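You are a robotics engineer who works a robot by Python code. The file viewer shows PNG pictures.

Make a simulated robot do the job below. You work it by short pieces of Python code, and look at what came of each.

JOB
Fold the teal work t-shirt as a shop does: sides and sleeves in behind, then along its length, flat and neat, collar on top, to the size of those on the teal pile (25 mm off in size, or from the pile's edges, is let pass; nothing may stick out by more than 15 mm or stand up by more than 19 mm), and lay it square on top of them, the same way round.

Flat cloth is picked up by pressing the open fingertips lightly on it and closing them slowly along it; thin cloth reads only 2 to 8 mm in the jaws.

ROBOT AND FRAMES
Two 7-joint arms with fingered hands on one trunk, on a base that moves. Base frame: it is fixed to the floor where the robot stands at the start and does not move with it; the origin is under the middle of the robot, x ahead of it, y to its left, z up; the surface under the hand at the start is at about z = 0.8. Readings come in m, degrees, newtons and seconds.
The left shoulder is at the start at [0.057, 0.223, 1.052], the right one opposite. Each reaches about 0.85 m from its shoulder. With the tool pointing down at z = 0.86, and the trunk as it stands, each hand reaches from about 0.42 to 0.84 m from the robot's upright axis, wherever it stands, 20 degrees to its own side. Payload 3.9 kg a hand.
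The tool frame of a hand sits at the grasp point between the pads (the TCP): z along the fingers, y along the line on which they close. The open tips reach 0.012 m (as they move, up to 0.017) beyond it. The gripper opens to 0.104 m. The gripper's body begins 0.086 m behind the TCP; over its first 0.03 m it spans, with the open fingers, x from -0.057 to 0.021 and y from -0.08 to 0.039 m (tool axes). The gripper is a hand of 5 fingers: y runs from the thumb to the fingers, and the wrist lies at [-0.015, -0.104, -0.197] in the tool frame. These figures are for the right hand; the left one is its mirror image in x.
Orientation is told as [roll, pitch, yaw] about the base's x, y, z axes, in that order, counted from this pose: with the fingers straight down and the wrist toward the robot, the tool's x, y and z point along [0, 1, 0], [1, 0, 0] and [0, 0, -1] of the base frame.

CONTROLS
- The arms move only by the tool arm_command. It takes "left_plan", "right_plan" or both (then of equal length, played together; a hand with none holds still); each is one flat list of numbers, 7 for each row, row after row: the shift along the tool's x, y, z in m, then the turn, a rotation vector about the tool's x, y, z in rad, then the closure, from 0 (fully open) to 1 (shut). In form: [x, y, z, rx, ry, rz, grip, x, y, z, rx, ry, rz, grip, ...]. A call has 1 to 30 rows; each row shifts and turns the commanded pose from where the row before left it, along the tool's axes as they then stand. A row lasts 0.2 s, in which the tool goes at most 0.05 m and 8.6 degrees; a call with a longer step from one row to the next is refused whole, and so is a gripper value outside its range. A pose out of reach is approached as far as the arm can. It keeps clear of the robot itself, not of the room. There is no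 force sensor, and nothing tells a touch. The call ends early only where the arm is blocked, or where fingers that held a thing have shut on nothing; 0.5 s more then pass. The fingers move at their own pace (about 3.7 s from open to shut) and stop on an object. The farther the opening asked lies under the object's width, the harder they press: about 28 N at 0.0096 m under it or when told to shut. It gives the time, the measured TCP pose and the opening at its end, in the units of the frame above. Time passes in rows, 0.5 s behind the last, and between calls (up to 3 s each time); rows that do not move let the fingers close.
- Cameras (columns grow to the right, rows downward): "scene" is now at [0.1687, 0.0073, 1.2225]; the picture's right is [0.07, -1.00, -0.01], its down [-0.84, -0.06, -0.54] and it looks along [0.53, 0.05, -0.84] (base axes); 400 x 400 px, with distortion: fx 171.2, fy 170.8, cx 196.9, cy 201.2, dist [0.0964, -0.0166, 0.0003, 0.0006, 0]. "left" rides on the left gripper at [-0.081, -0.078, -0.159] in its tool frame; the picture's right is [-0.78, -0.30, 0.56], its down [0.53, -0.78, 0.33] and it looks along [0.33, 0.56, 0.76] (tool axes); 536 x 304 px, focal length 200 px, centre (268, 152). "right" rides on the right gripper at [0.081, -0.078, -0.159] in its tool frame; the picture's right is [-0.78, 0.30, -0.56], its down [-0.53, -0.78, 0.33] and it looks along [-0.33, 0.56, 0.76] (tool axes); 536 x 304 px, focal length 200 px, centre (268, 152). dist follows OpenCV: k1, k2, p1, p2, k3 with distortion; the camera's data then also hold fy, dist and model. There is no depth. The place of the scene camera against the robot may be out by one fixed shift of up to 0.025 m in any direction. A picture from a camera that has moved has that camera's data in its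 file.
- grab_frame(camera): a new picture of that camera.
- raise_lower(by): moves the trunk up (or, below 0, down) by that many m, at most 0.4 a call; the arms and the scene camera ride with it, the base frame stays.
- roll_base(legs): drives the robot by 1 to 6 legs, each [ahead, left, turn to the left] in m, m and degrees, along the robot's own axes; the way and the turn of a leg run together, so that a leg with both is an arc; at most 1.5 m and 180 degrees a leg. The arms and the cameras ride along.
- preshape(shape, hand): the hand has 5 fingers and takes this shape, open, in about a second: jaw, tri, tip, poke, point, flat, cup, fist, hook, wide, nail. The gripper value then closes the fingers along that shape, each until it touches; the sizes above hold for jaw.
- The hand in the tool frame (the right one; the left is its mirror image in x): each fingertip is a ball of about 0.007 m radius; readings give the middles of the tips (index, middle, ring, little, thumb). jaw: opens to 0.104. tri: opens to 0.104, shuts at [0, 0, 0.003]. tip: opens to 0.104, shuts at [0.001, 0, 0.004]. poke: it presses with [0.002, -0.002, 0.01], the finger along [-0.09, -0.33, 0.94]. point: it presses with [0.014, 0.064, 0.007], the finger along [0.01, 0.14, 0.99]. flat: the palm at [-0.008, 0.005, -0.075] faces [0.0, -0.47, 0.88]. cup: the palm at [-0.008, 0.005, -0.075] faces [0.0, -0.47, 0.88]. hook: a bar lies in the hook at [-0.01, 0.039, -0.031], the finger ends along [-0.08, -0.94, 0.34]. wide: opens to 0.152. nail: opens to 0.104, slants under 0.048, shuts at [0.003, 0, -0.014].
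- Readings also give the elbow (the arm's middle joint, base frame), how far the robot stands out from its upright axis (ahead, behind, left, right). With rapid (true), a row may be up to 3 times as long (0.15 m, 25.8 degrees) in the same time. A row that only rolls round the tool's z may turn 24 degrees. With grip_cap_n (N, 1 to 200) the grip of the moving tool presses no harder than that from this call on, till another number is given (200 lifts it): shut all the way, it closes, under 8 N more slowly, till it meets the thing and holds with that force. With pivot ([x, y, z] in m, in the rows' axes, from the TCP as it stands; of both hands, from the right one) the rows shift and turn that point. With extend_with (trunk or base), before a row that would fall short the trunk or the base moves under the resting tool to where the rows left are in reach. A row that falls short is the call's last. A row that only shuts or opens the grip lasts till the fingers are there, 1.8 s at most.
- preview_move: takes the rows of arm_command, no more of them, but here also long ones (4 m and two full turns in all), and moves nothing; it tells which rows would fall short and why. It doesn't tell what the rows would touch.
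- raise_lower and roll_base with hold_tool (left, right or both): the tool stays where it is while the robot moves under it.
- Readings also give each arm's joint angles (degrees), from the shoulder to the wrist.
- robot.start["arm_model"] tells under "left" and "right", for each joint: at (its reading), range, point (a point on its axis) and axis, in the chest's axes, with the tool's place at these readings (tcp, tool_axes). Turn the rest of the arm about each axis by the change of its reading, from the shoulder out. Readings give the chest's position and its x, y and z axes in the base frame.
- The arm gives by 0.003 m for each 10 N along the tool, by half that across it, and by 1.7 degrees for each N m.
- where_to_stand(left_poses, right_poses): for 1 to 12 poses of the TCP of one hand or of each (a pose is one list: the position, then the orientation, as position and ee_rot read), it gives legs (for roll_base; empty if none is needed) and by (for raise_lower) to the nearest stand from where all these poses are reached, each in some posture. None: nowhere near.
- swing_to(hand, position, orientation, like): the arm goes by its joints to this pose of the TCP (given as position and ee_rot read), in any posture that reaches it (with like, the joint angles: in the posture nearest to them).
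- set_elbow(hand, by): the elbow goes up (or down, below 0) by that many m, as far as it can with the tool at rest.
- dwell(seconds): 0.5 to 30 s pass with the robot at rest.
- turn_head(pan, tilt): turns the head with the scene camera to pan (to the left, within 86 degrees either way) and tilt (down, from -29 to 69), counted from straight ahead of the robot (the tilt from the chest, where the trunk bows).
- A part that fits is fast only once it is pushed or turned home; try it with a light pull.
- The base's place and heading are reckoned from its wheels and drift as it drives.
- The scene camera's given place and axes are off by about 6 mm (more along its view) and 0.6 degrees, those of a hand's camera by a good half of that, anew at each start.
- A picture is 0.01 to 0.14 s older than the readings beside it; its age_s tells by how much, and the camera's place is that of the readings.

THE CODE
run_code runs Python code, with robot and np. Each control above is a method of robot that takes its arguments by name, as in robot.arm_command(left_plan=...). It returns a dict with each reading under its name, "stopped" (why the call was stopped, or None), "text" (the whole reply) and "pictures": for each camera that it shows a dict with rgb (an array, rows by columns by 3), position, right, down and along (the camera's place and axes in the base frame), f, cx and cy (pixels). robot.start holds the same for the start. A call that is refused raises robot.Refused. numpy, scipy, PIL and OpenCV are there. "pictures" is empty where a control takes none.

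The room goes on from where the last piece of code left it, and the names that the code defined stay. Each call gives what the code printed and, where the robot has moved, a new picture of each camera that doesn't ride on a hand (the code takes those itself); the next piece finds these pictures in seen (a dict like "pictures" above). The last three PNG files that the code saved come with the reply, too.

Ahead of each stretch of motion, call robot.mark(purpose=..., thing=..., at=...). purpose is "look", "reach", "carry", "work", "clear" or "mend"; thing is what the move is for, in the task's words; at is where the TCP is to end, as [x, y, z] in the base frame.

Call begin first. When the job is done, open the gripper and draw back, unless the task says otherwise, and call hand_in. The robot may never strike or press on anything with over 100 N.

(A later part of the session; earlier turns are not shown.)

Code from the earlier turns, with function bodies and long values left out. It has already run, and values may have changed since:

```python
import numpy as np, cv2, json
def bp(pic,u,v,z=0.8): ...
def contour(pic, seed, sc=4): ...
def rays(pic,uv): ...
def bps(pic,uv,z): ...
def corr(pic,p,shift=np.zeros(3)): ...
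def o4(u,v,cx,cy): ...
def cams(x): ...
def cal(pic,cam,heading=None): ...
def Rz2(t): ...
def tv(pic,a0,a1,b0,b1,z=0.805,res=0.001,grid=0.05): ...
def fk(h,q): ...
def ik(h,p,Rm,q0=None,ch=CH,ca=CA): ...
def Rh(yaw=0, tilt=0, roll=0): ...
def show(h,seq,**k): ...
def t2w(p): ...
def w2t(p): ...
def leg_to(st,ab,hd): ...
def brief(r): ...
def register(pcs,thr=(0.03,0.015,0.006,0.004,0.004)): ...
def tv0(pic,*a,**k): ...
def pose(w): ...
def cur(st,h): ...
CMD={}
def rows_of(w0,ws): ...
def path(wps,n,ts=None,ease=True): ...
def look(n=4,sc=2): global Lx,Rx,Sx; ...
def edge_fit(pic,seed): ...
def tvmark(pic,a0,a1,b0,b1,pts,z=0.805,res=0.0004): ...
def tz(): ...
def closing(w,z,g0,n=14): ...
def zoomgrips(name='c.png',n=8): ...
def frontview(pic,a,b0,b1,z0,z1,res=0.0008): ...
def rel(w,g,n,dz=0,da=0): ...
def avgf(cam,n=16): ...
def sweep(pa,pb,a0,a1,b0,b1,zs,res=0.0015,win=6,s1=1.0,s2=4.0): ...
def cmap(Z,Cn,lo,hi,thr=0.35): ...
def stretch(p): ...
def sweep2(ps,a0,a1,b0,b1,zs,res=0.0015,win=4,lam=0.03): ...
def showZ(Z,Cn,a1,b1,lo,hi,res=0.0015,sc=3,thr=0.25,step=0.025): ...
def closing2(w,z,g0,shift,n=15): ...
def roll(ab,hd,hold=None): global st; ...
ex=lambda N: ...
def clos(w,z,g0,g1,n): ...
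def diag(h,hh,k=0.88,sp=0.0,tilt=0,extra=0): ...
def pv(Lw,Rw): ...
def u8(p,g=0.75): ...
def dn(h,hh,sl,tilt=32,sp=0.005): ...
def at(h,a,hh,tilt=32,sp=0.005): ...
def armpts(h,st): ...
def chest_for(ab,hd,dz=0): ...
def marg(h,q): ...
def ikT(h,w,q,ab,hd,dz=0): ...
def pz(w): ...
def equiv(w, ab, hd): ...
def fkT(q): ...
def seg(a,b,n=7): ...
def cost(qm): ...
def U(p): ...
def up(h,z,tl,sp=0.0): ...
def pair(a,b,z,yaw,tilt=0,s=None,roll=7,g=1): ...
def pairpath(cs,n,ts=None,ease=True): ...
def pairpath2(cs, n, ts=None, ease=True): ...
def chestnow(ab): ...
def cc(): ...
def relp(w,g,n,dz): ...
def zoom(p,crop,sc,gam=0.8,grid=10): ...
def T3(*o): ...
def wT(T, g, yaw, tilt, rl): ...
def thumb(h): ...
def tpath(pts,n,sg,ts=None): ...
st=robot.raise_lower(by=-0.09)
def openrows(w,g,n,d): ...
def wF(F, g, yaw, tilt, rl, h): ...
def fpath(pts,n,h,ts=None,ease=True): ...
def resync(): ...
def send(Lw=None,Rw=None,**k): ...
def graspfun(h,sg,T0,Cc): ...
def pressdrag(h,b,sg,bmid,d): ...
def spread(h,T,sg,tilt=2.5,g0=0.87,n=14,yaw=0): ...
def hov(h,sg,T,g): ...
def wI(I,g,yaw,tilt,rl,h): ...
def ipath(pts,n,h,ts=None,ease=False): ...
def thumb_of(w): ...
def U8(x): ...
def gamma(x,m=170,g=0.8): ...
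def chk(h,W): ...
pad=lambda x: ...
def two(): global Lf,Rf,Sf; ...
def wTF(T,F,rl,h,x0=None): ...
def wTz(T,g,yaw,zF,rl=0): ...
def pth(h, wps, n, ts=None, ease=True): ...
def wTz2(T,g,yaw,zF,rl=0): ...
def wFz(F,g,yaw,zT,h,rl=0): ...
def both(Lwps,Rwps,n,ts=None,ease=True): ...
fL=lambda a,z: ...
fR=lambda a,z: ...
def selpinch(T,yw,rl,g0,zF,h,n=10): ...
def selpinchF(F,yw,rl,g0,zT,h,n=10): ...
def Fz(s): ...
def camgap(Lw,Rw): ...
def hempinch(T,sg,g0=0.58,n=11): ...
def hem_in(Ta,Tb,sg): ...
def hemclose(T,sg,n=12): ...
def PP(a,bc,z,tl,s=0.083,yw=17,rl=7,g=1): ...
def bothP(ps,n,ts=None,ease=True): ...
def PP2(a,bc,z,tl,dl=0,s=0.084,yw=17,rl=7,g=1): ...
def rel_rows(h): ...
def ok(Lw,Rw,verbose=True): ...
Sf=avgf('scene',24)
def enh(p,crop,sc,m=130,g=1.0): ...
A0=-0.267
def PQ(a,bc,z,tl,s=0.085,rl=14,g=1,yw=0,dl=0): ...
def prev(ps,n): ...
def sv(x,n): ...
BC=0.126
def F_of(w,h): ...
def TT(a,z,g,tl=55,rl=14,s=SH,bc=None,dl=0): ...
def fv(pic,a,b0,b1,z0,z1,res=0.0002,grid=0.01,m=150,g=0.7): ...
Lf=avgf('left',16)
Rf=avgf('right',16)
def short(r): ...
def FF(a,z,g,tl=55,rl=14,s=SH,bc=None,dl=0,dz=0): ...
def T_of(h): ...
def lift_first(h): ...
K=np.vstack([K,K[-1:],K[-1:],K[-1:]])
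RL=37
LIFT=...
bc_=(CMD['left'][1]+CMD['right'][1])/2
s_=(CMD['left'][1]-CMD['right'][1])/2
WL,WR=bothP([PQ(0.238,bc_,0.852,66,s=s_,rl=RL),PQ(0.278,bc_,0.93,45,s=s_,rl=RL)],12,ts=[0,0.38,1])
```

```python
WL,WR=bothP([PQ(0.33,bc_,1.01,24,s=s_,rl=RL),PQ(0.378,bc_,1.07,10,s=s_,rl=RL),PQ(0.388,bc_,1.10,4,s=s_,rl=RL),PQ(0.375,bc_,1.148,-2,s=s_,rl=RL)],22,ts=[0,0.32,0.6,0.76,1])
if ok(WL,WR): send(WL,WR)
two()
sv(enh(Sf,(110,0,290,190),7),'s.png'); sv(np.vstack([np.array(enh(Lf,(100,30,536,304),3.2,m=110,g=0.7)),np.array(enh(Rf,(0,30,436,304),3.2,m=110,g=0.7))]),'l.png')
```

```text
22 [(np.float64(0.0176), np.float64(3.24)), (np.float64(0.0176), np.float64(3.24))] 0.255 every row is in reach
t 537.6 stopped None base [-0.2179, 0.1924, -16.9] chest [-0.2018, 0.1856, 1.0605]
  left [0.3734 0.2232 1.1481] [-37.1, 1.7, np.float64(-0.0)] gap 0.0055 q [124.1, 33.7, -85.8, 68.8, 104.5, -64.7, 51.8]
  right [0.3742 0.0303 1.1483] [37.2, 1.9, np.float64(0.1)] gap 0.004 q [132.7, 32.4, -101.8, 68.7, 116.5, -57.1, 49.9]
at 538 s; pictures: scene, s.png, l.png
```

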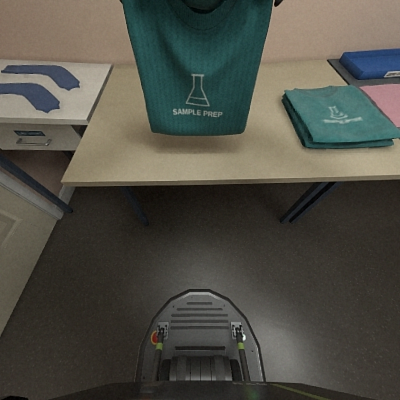

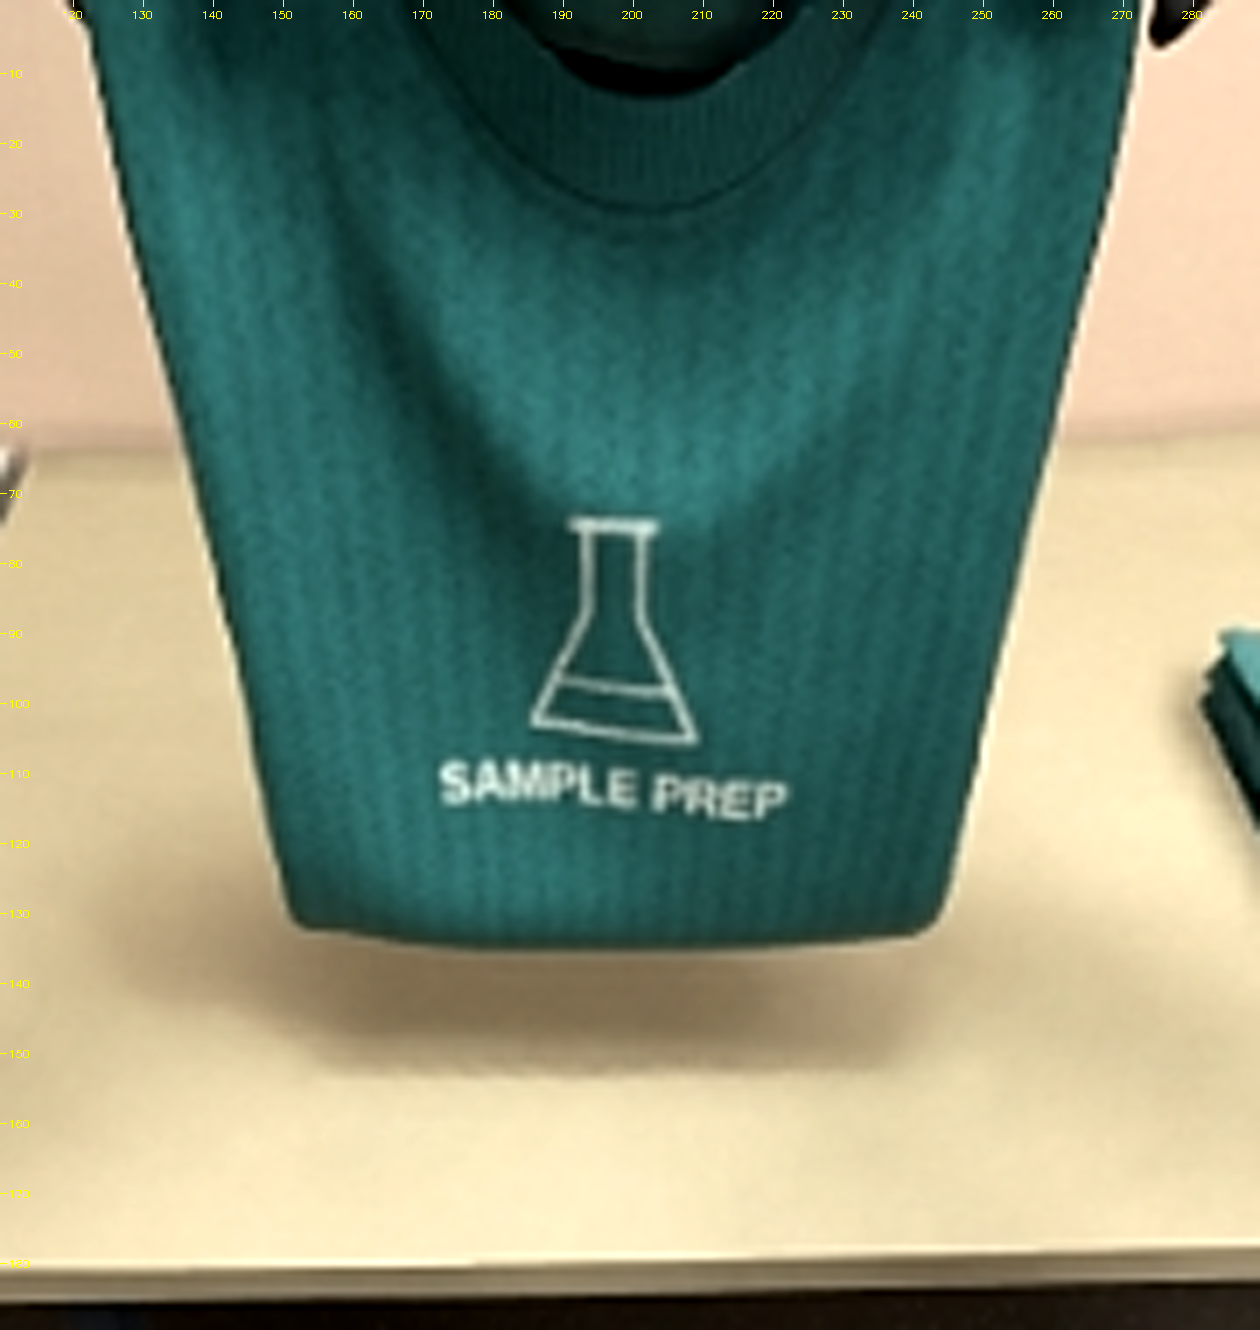

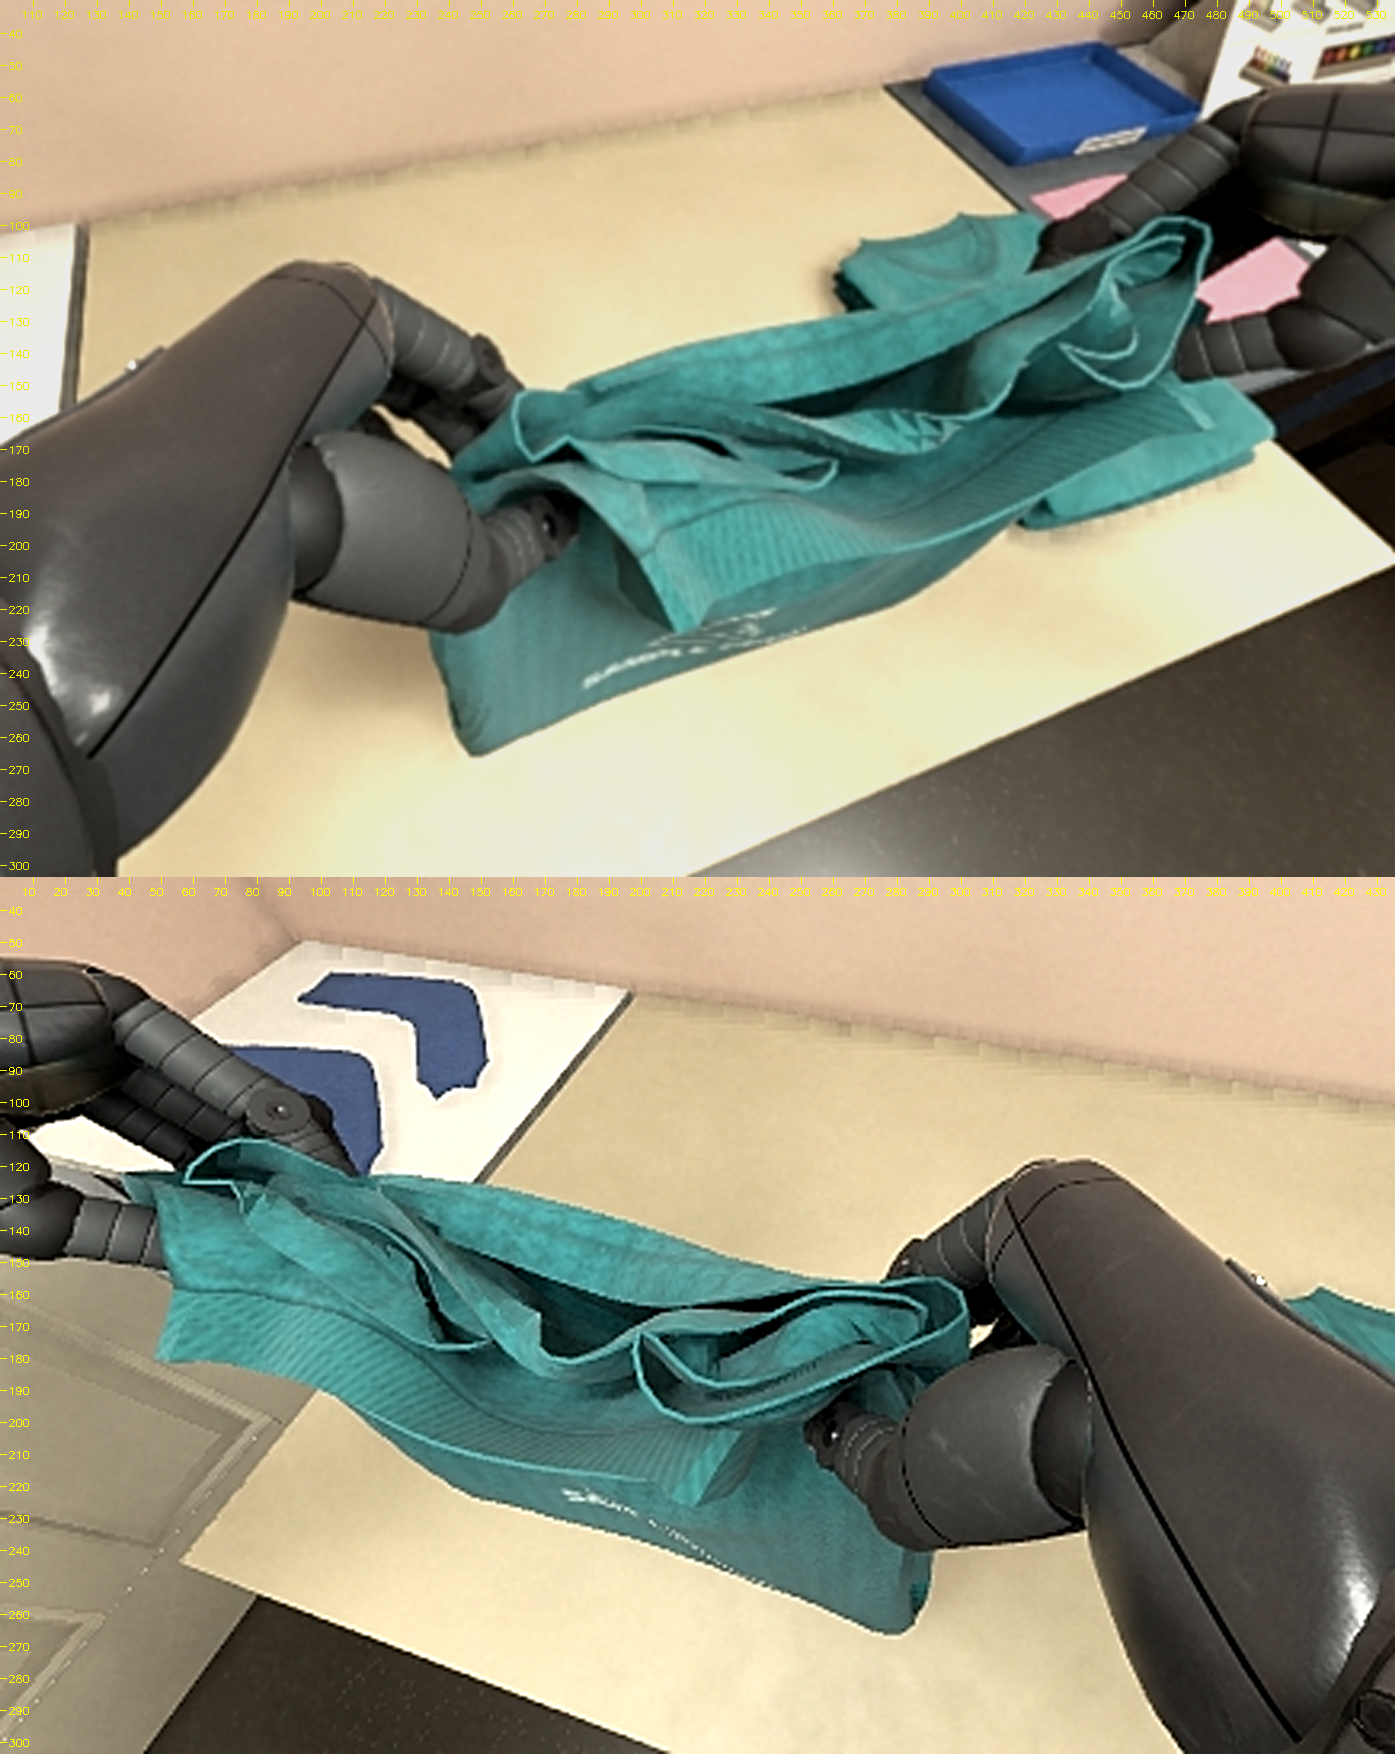

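```python
print('BL',T3((Sf,152,131),(Lf,249,265)),'BR',T3((Sf,243,131.5),(Rf,277,266)))
WL,WR=bothP([PQ(A0+0.41,bc_,1.155,-18,s=s_+0.001,rl=RL)],18)
if ok(WL,WR):
    send(WL,WR)
    roll([0.025,-0.383],2.0)
two()
sv(enh(Sf,(0,0,400,400),3.5),'s.png'); sv(np.vstack([np.array(enh(Lf,(0,0,536,304),2.8,m=130,g=0.8)),np.array(enh(Rf,(0,0,536,304),2.8,m=130,g=0.8))]),'l.png')
```

```text
BL (array([0.3403, 0.2608, 0.9054]), [array([ 0., -0.]), array([-0.1,  0. ])]) BR (array([0.3409, 0.0014, 0.9043]), [array([-1.4, -0.3]), array([1.9, 1.6])])
18 [(np.float64(0.017), np.float64(1.17)), (np.float64(0.017), np.float64(1.17))] 0.255 every row is in reach
t 542.2 stopped None base [-0.2179, 0.1924, -16.9] chest [-0.2034, 0.1861, 1.0601]
  left [0.1415 0.2242 1.1552] [-37.3, 17.9, np.float64(-0.0)] gap 0.0055 q [137.1, 52.0, -83.8, 107.3, 117.8, -78.3, 81.6]
  right [0.1417 0.029  1.1548] [37.0, 18.0, np.float64(-0.0)] gap 0.0038 q [152.1, 50.2, -103.2, 107.3, 125.7, -69.2, 77.4]
t 546.0 stopped None base [-0.0781, -0.3799, -13.3] chest [-0.0631, -0.3849, 1.0601]
  left [ 0.4321 -0.2644  1.1548] [-37.2, 17.9, np.float64(2.9)] gap 0.0055 q [137.1, 52.0, -83.8, 107.3, 117.7, -78.3, 81.7]
  right [ 0.4426 -0.4591  1.1544] [37.1, 18.0, np.float64(2.9)] gap 0.0038 q [152.1, 50.2, -103.2, 107.3, 125.7, -69.2, 77.3]
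at 547 s; pictures: scene, s.png, l.png
```

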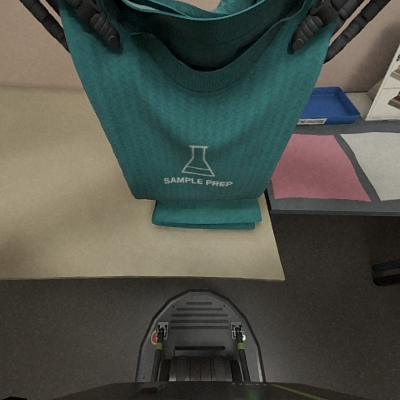

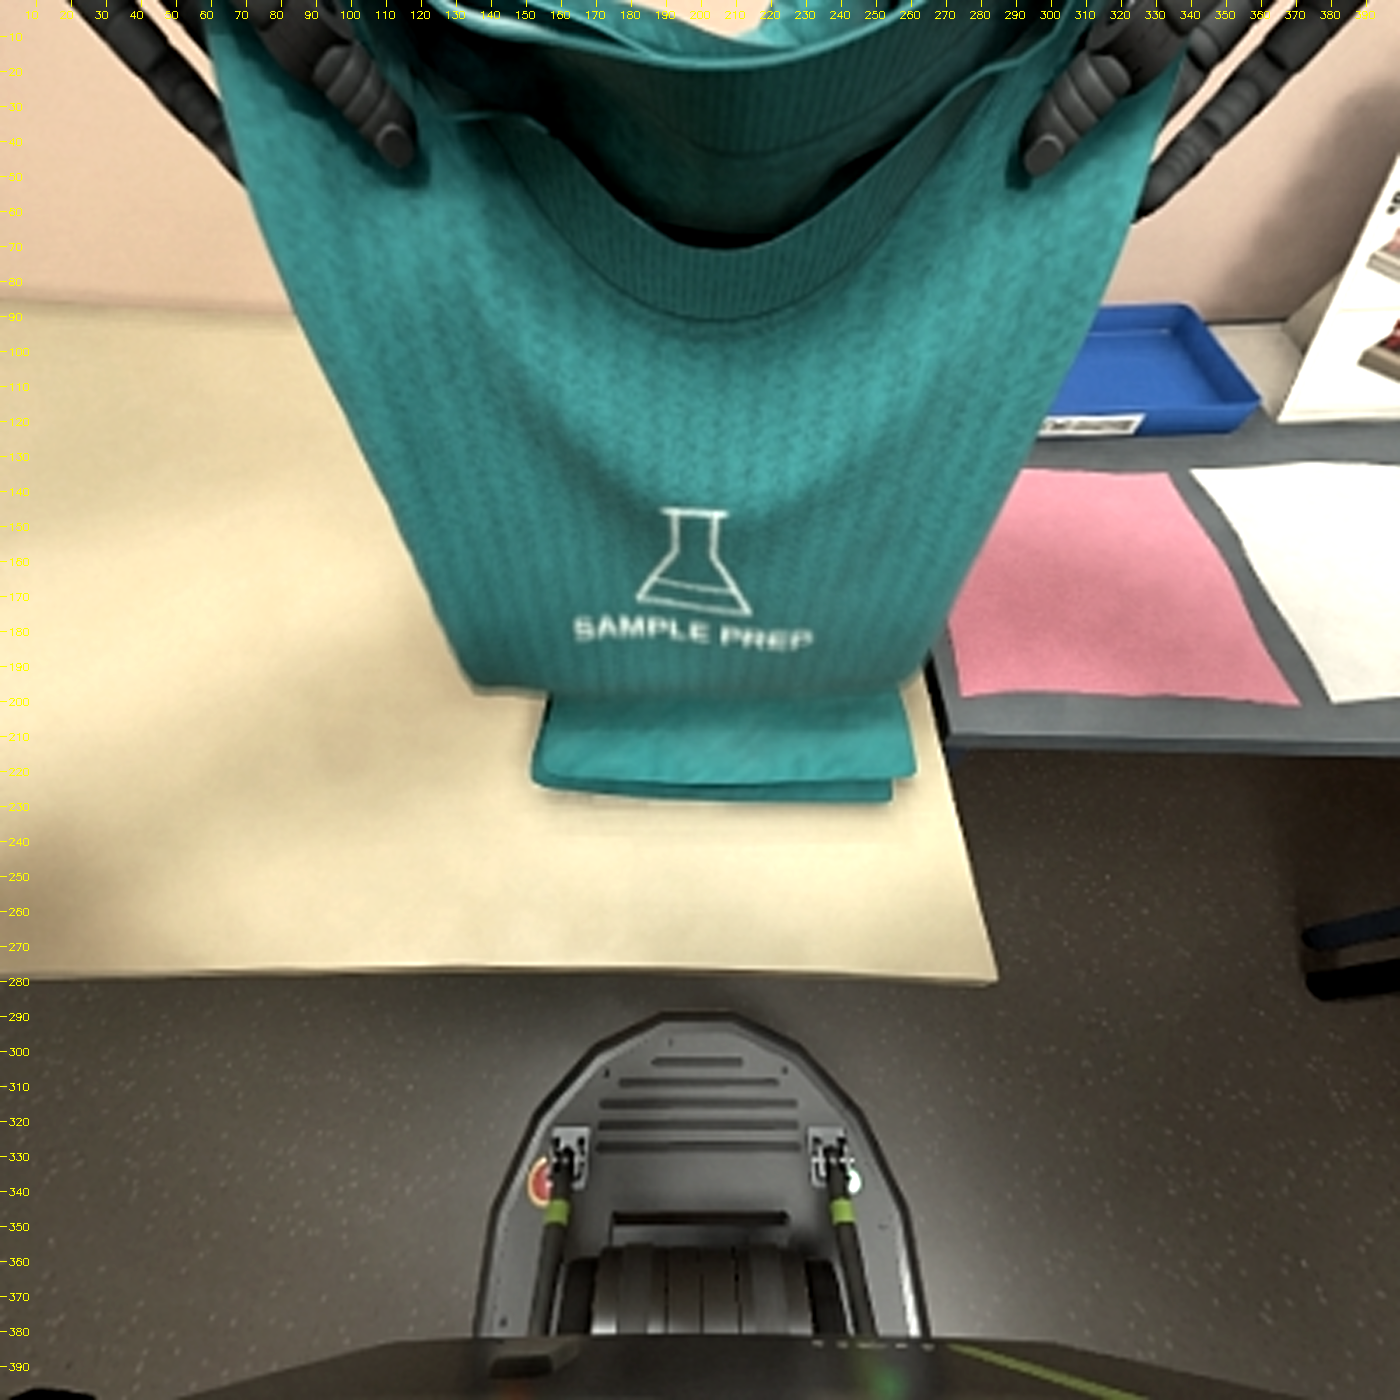

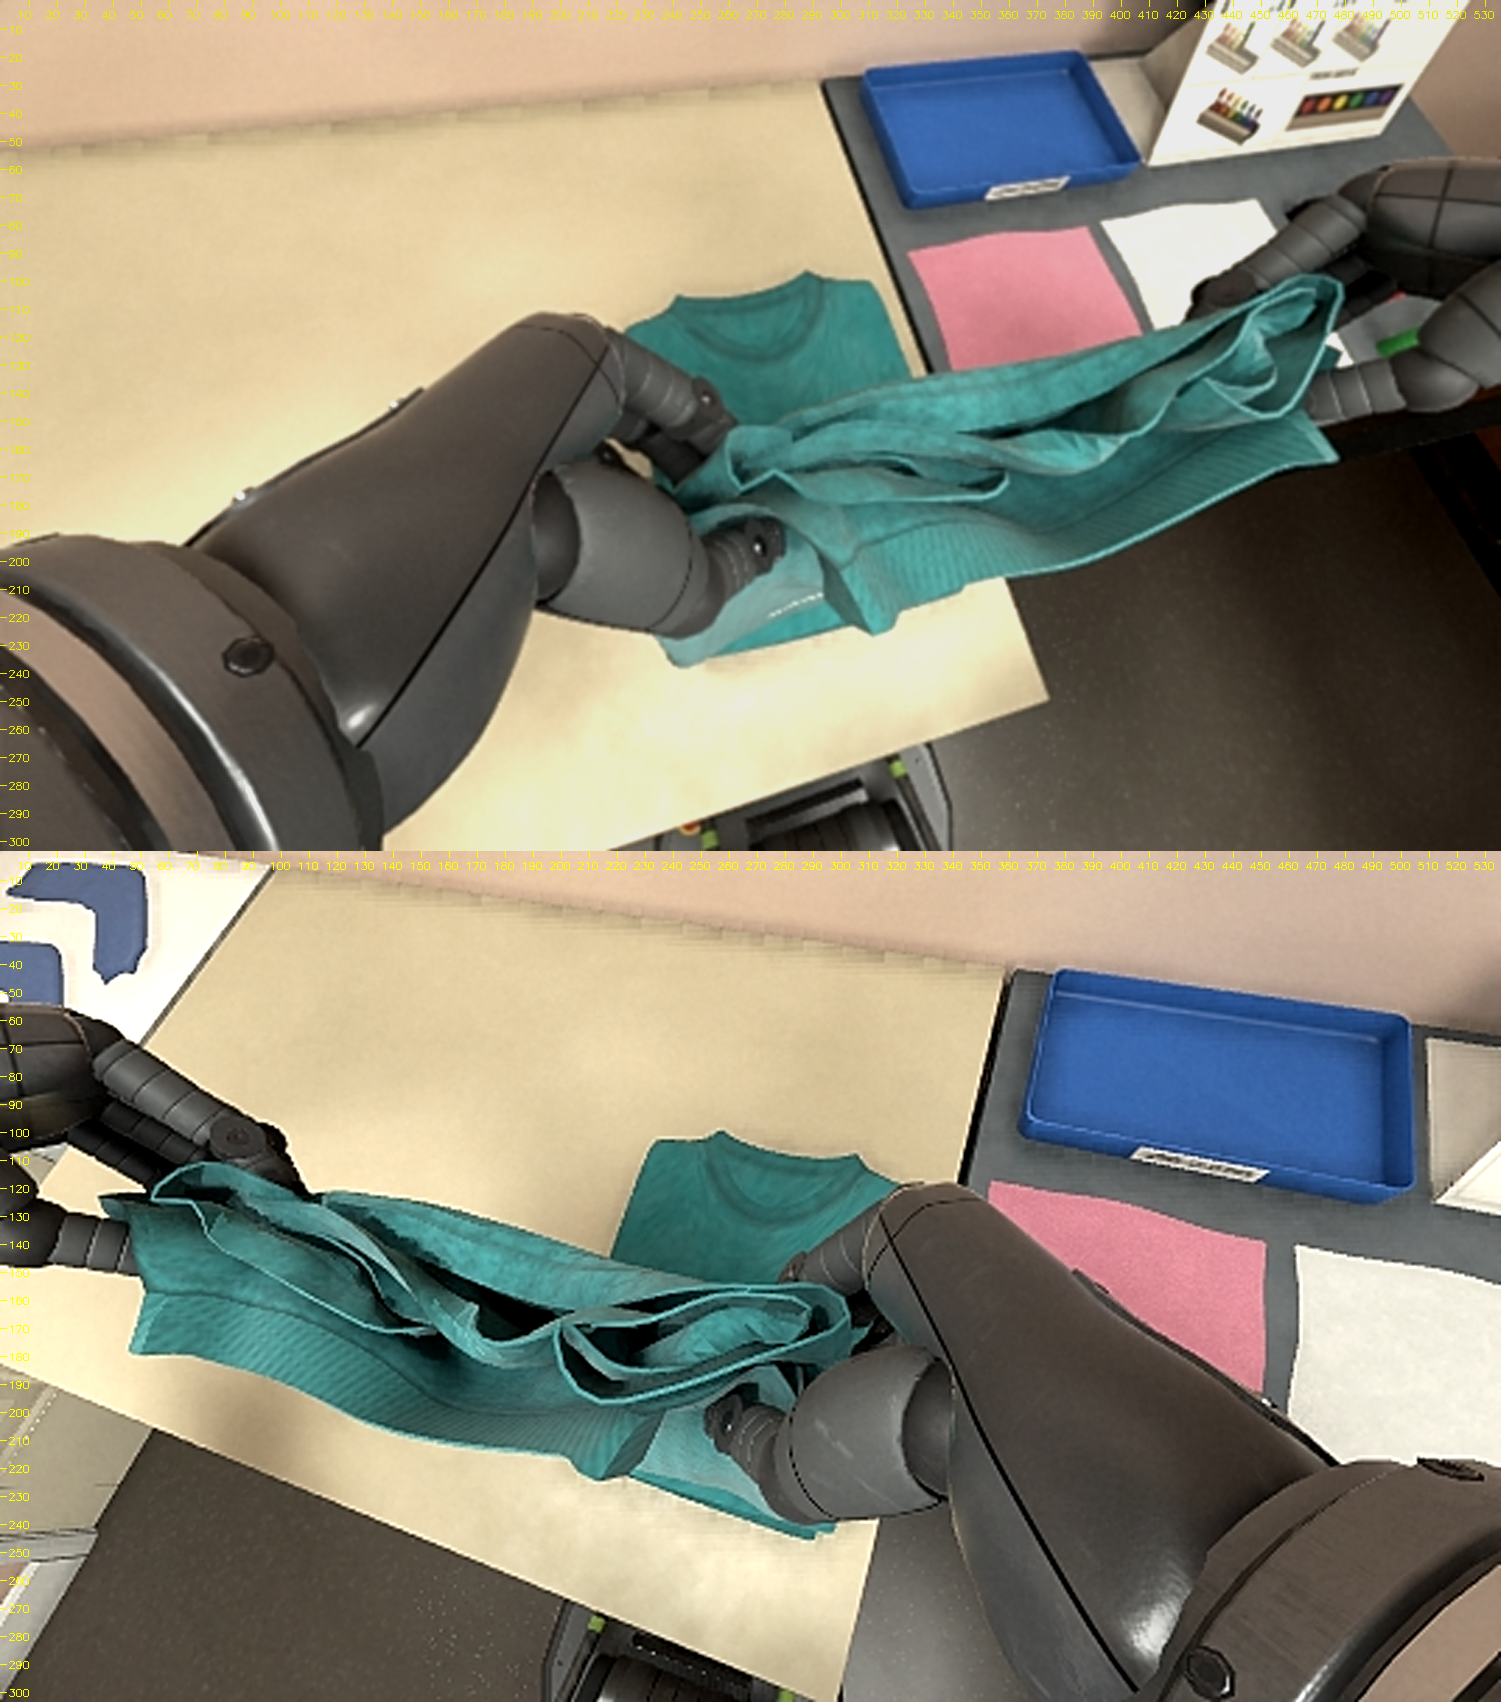

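```python
print('pile neckL',T3((Lf,241.3,105),(Rf,257.3,99.5)),'neckR',T3((Lf,288,96),(Rf,305.7,107.5)))
print('near L',T3((Sf,152.5,221),(Lf,243,237.5)),'near R',T3((Sf,261.5,220.5),(Rf,297.5,242.5)),'low R',T3((Sf,254.5,228),(Rf,290,245)))
print('table corner',T3((Sf,285,279),(Lf,374.3,249),(Rf,299,302)))
sv(np.hstack([tv(p,0.30,0.78,-0.58,-0.20,z=0.835,res=0.0006,grid=0.025) for p in(Sf,Lf,Rf)]),'s.png')
sv(enh(Sf,(120,170,290,240),11),'l.png')
print(w2t(Sf['position']),w2t(Lf['position']),w2t(Rf['position']))
```

```text
pile neckL (array([ 0.7276, -0.2921,  0.8224]), [array([ 0., -0.]), array([-0.,  0.])]) neckR (array([ 0.7368, -0.4394,  0.8247]), [array([-0. , -0.3]), array([-0.1,  0.3])])
near L (array([ 0.3751, -0.2373,  0.8236]), [array([-3.4,  1.3]), array([ 2.9, -2.7])]) near R (array([ 0.388 , -0.5182,  0.8376]), [array([-0.2, -0.1]), array([0.1, 0.2])]) low R (array([ 0.3752, -0.5045,  0.8193]), [array([-0.3, -0.1]), array([0.2, 0.3])])
table corner (array([ 0.2652, -0.5583,  0.8013]), [array([-0.8, -0. ]), array([-0.3, -1.5]), array([-0.2,  2.1])])
[ 0.19334148 -0.36787091  1.22644167] [ 0.40995761 -0.23552591  1.34432898] [ 0.42914198 -0.49071982  1.33934961]
at 547 s; pictures: s.png, l.png
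```

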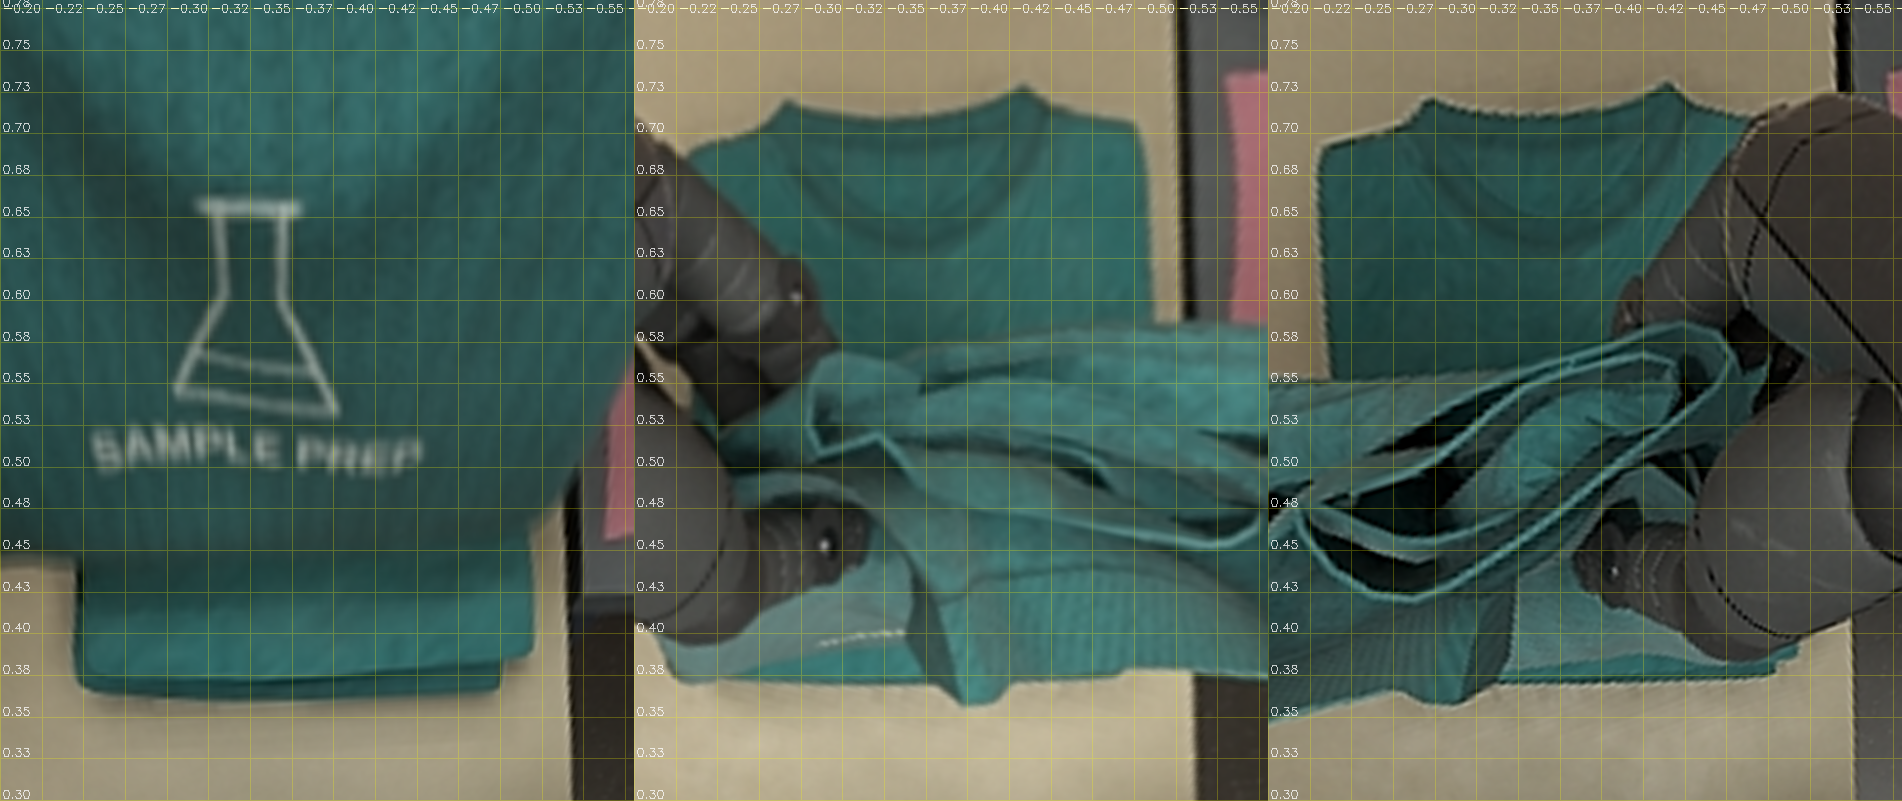

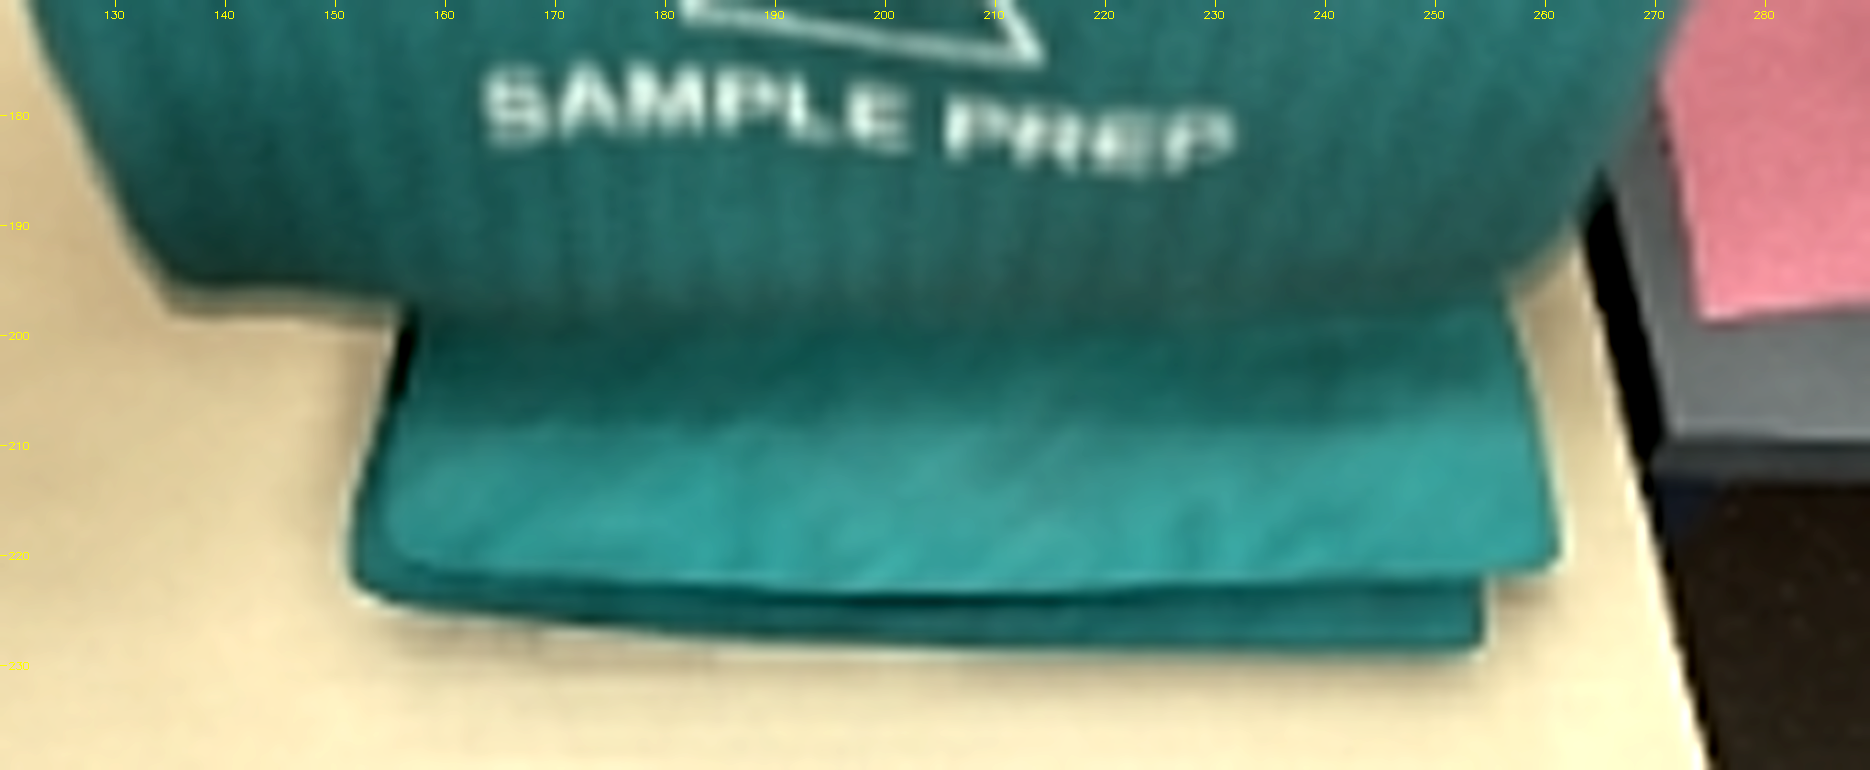

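```python
two()
sv(enh(Sf,(120,170,290,240),11),'l.png')
for z in(0.86,0.87,0.88,0.89,0.90,0.91):
    l=w2t(bp(Sf,134.5,195,z)); r=w2t(bp(Sf,262,191,z)); m=w2t(bp(Sf,198,199,z)); print(z,l.round(3),r.round(3),m.round(3),'width',round(l[1]-r[1],3))
from scipy.optimize import minimize
def elastica(h,tl,H,c=0.035,L=0.277,n=24,th0=None):
    ds=L/n
    def geo(th):
        x=np.r_[0,np.cumsum(-np.sin(th)*ds)]; z=h+np.r_[0,np.cumsum(-np.cos(th)*ds)]; return x,z
    def E(th):
        x,z=geo(th); k=np.diff(np.r_[np.radians(-tl),th]); wt=np.r_[2,np.ones(n-1)]
        return 1e3*(0.5*c**3*(wt*k*k).sum()/ds+((z[1:]+z[:-1])/2).sum()*ds+H*x[-1]+300*(np.minimum(z,0)**2).sum()*ds*10)
    th0=np.linspace(0.3,1.5,n) if th0 is None else th0
    s=minimize(E,th0,method='L-BFGS-B',options={'maxiter':2000}); x,z=geo(s.x); return -x[-1],z[-1],np.degrees(s.x[-1]),(z<0.001).sum()*ds
for h,tl in((0.272,-30),(0.26,-32),(0.24,-35),(0.21,-39),(0.17,-43),(0.13,-47),(0.09,-51),(0.05,-54),(0.025,-55)):
    print(h,tl,[tuple(np.round(elastica(h,tl,H),3).tolist()) for H in(0,0.3*(0.30-h))])
```

```text
0.86 [ 0.433 -0.197  0.86 ] [ 0.462 -0.524  0.86 ] [ 0.429 -0.36   0.86 ] width 0.326
0.87 [ 0.426 -0.202  0.87 ] [ 0.454 -0.52   0.87 ] [ 0.422 -0.36   0.87 ] width 0.318
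0.88 [ 0.42  -0.207  0.88 ] [ 0.447 -0.515  0.88 ] [ 0.416 -0.36   0.88 ] width 0.309
0.89 [ 0.413 -0.211  0.89 ] [ 0.44  -0.511  0.89 ] [ 0.41 -0.36  0.89] width 0.3
0.9 [ 0.407 -0.216  0.9  ] [ 0.432 -0.507  0.9  ] [ 0.403 -0.361  0.9  ] width 0.291
0.91 [ 0.4   -0.221  0.91 ] [ 0.425 -0.502  0.91 ] [ 0.397 -0.361  0.91 ] width 0.282
0.272 -30 [(0.031, -0.001, 26.056, 0.012), (0.041, -0.0, 23.489, 0.012)]
0.26 -32 [(0.054, -0.001, 53.622, 0.012), (0.07, -0.0, 48.196, 0.012)]
0.24 -35 [(0.075, -0.001, 81.63, 0.012), (0.098, -0.0, 72.227, 0.012)]
0.21 -39 [(0.104, -0.0, 90.854, 0.046), (0.131, -0.0, 90.379, 0.035)]
0.17 -43 [(0.146, -0.0, 90.238, 0.092), (0.174, -0.0, 90.328, 0.069)]
0.13 -47 [(0.188, -0.0, 90.256, 0.127), (0.21, -0.0, 90.237, 0.104)]
0.09 -51 [(0.228, -0.0, 90.258, 0.162), (0.24, -0.0, 90.239, 0.138)]
0.05 -54 [(0.259, -0.0, 90.256, 0.196), (0.262, -0.0, 90.235, 0.185)]
0.025 -55 [(-0.072, -0.0, 269.714, 0.115), (0.272, -0.0, 90.236, 0.219)]
at 547 s; pictures: l.png
```

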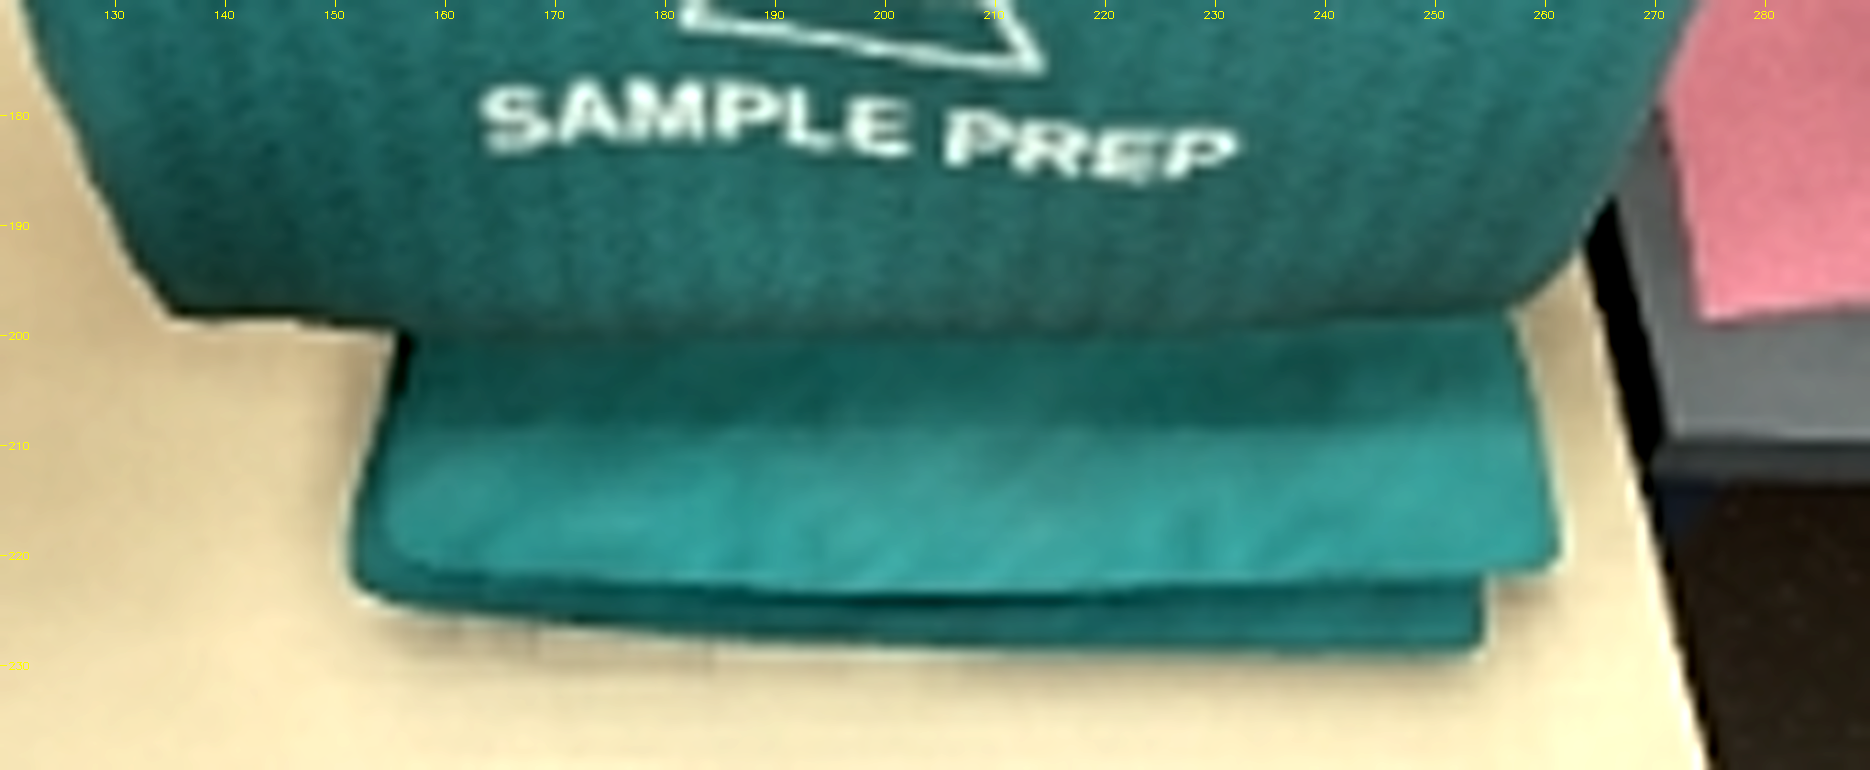

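```python
PSI=2.9; s_=0.0978
def PY(a,z,tl,g=1,db=0,s=None,psi=None,rl=None):
    s=s_ if s is None else s; psi=PSI if psi is None else psi; rl=RL if rl is None else rl
    b=-0.385+(a-0.38)*np.tan(np.radians(3.4))+db; n=np.array([-np.sin(np.radians(psi)),np.cos(np.radians(psi))])*s
    return [a+n[0],b+n[1],z,psi,tl,-rl,g],[a-n[0],b-n[1],z,psi,tl,rl,g]
CMD['left'][6]=1; CMD['right'][6]=1
print(CMD)
WL,WR=bothP([PY(0.385,1.14,-24,db=0.004),PY(0.366,1.103,-28)],16,ts=[0,0.55,1])
if ok(WL,WR): send(WL,WR)
two()
sv(enh(Sf,(100,150,310,270),9),'s.png'); sv(np.vstack([np.array(enh(Lf,(100,50,536,304),3.2,m=130,g=0.8)),np.array(enh(Rf,(0,50,436,304),3.2,m=130,g=0.8))]),'l.png')
```

```text
{'left': array([  0.4321128 ,  -0.26442262,   1.1548    ,   2.86403476,
       -17.9       , -37.2       ,   1.        ]), 'right': array([  0.44262553,  -0.45912646,   1.1544    ,   2.86403476,
       -18.        ,  37.1       ,   1.        ])}
16 [(np.float64(0.008), np.float64(0.86)), (np.float64(0.0081), np.float64(0.85))] 0.258 every row is in reach
t 550.3 stopped None base [-0.078, -0.38, -13.3] chest [-0.0639, -0.3846, 1.0604]
  left [ 0.3601 -0.2879  1.1032] [-37.0, 28.0, np.float64(2.9)] gap 0.0055 q [135.0, 54.9, -83.0, 121.0, 122.8, -76.7, 93.9]
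  right [ 0.3702 -0.4835  1.1034] [37.2, 27.9, np.float64(3.0)] gap 0.0038 q [148.3, 60.3, -98.7, 121.1, 128.6, -73.7, 85.1]
at 551 s; pictures: scene, s.png, l.png
```

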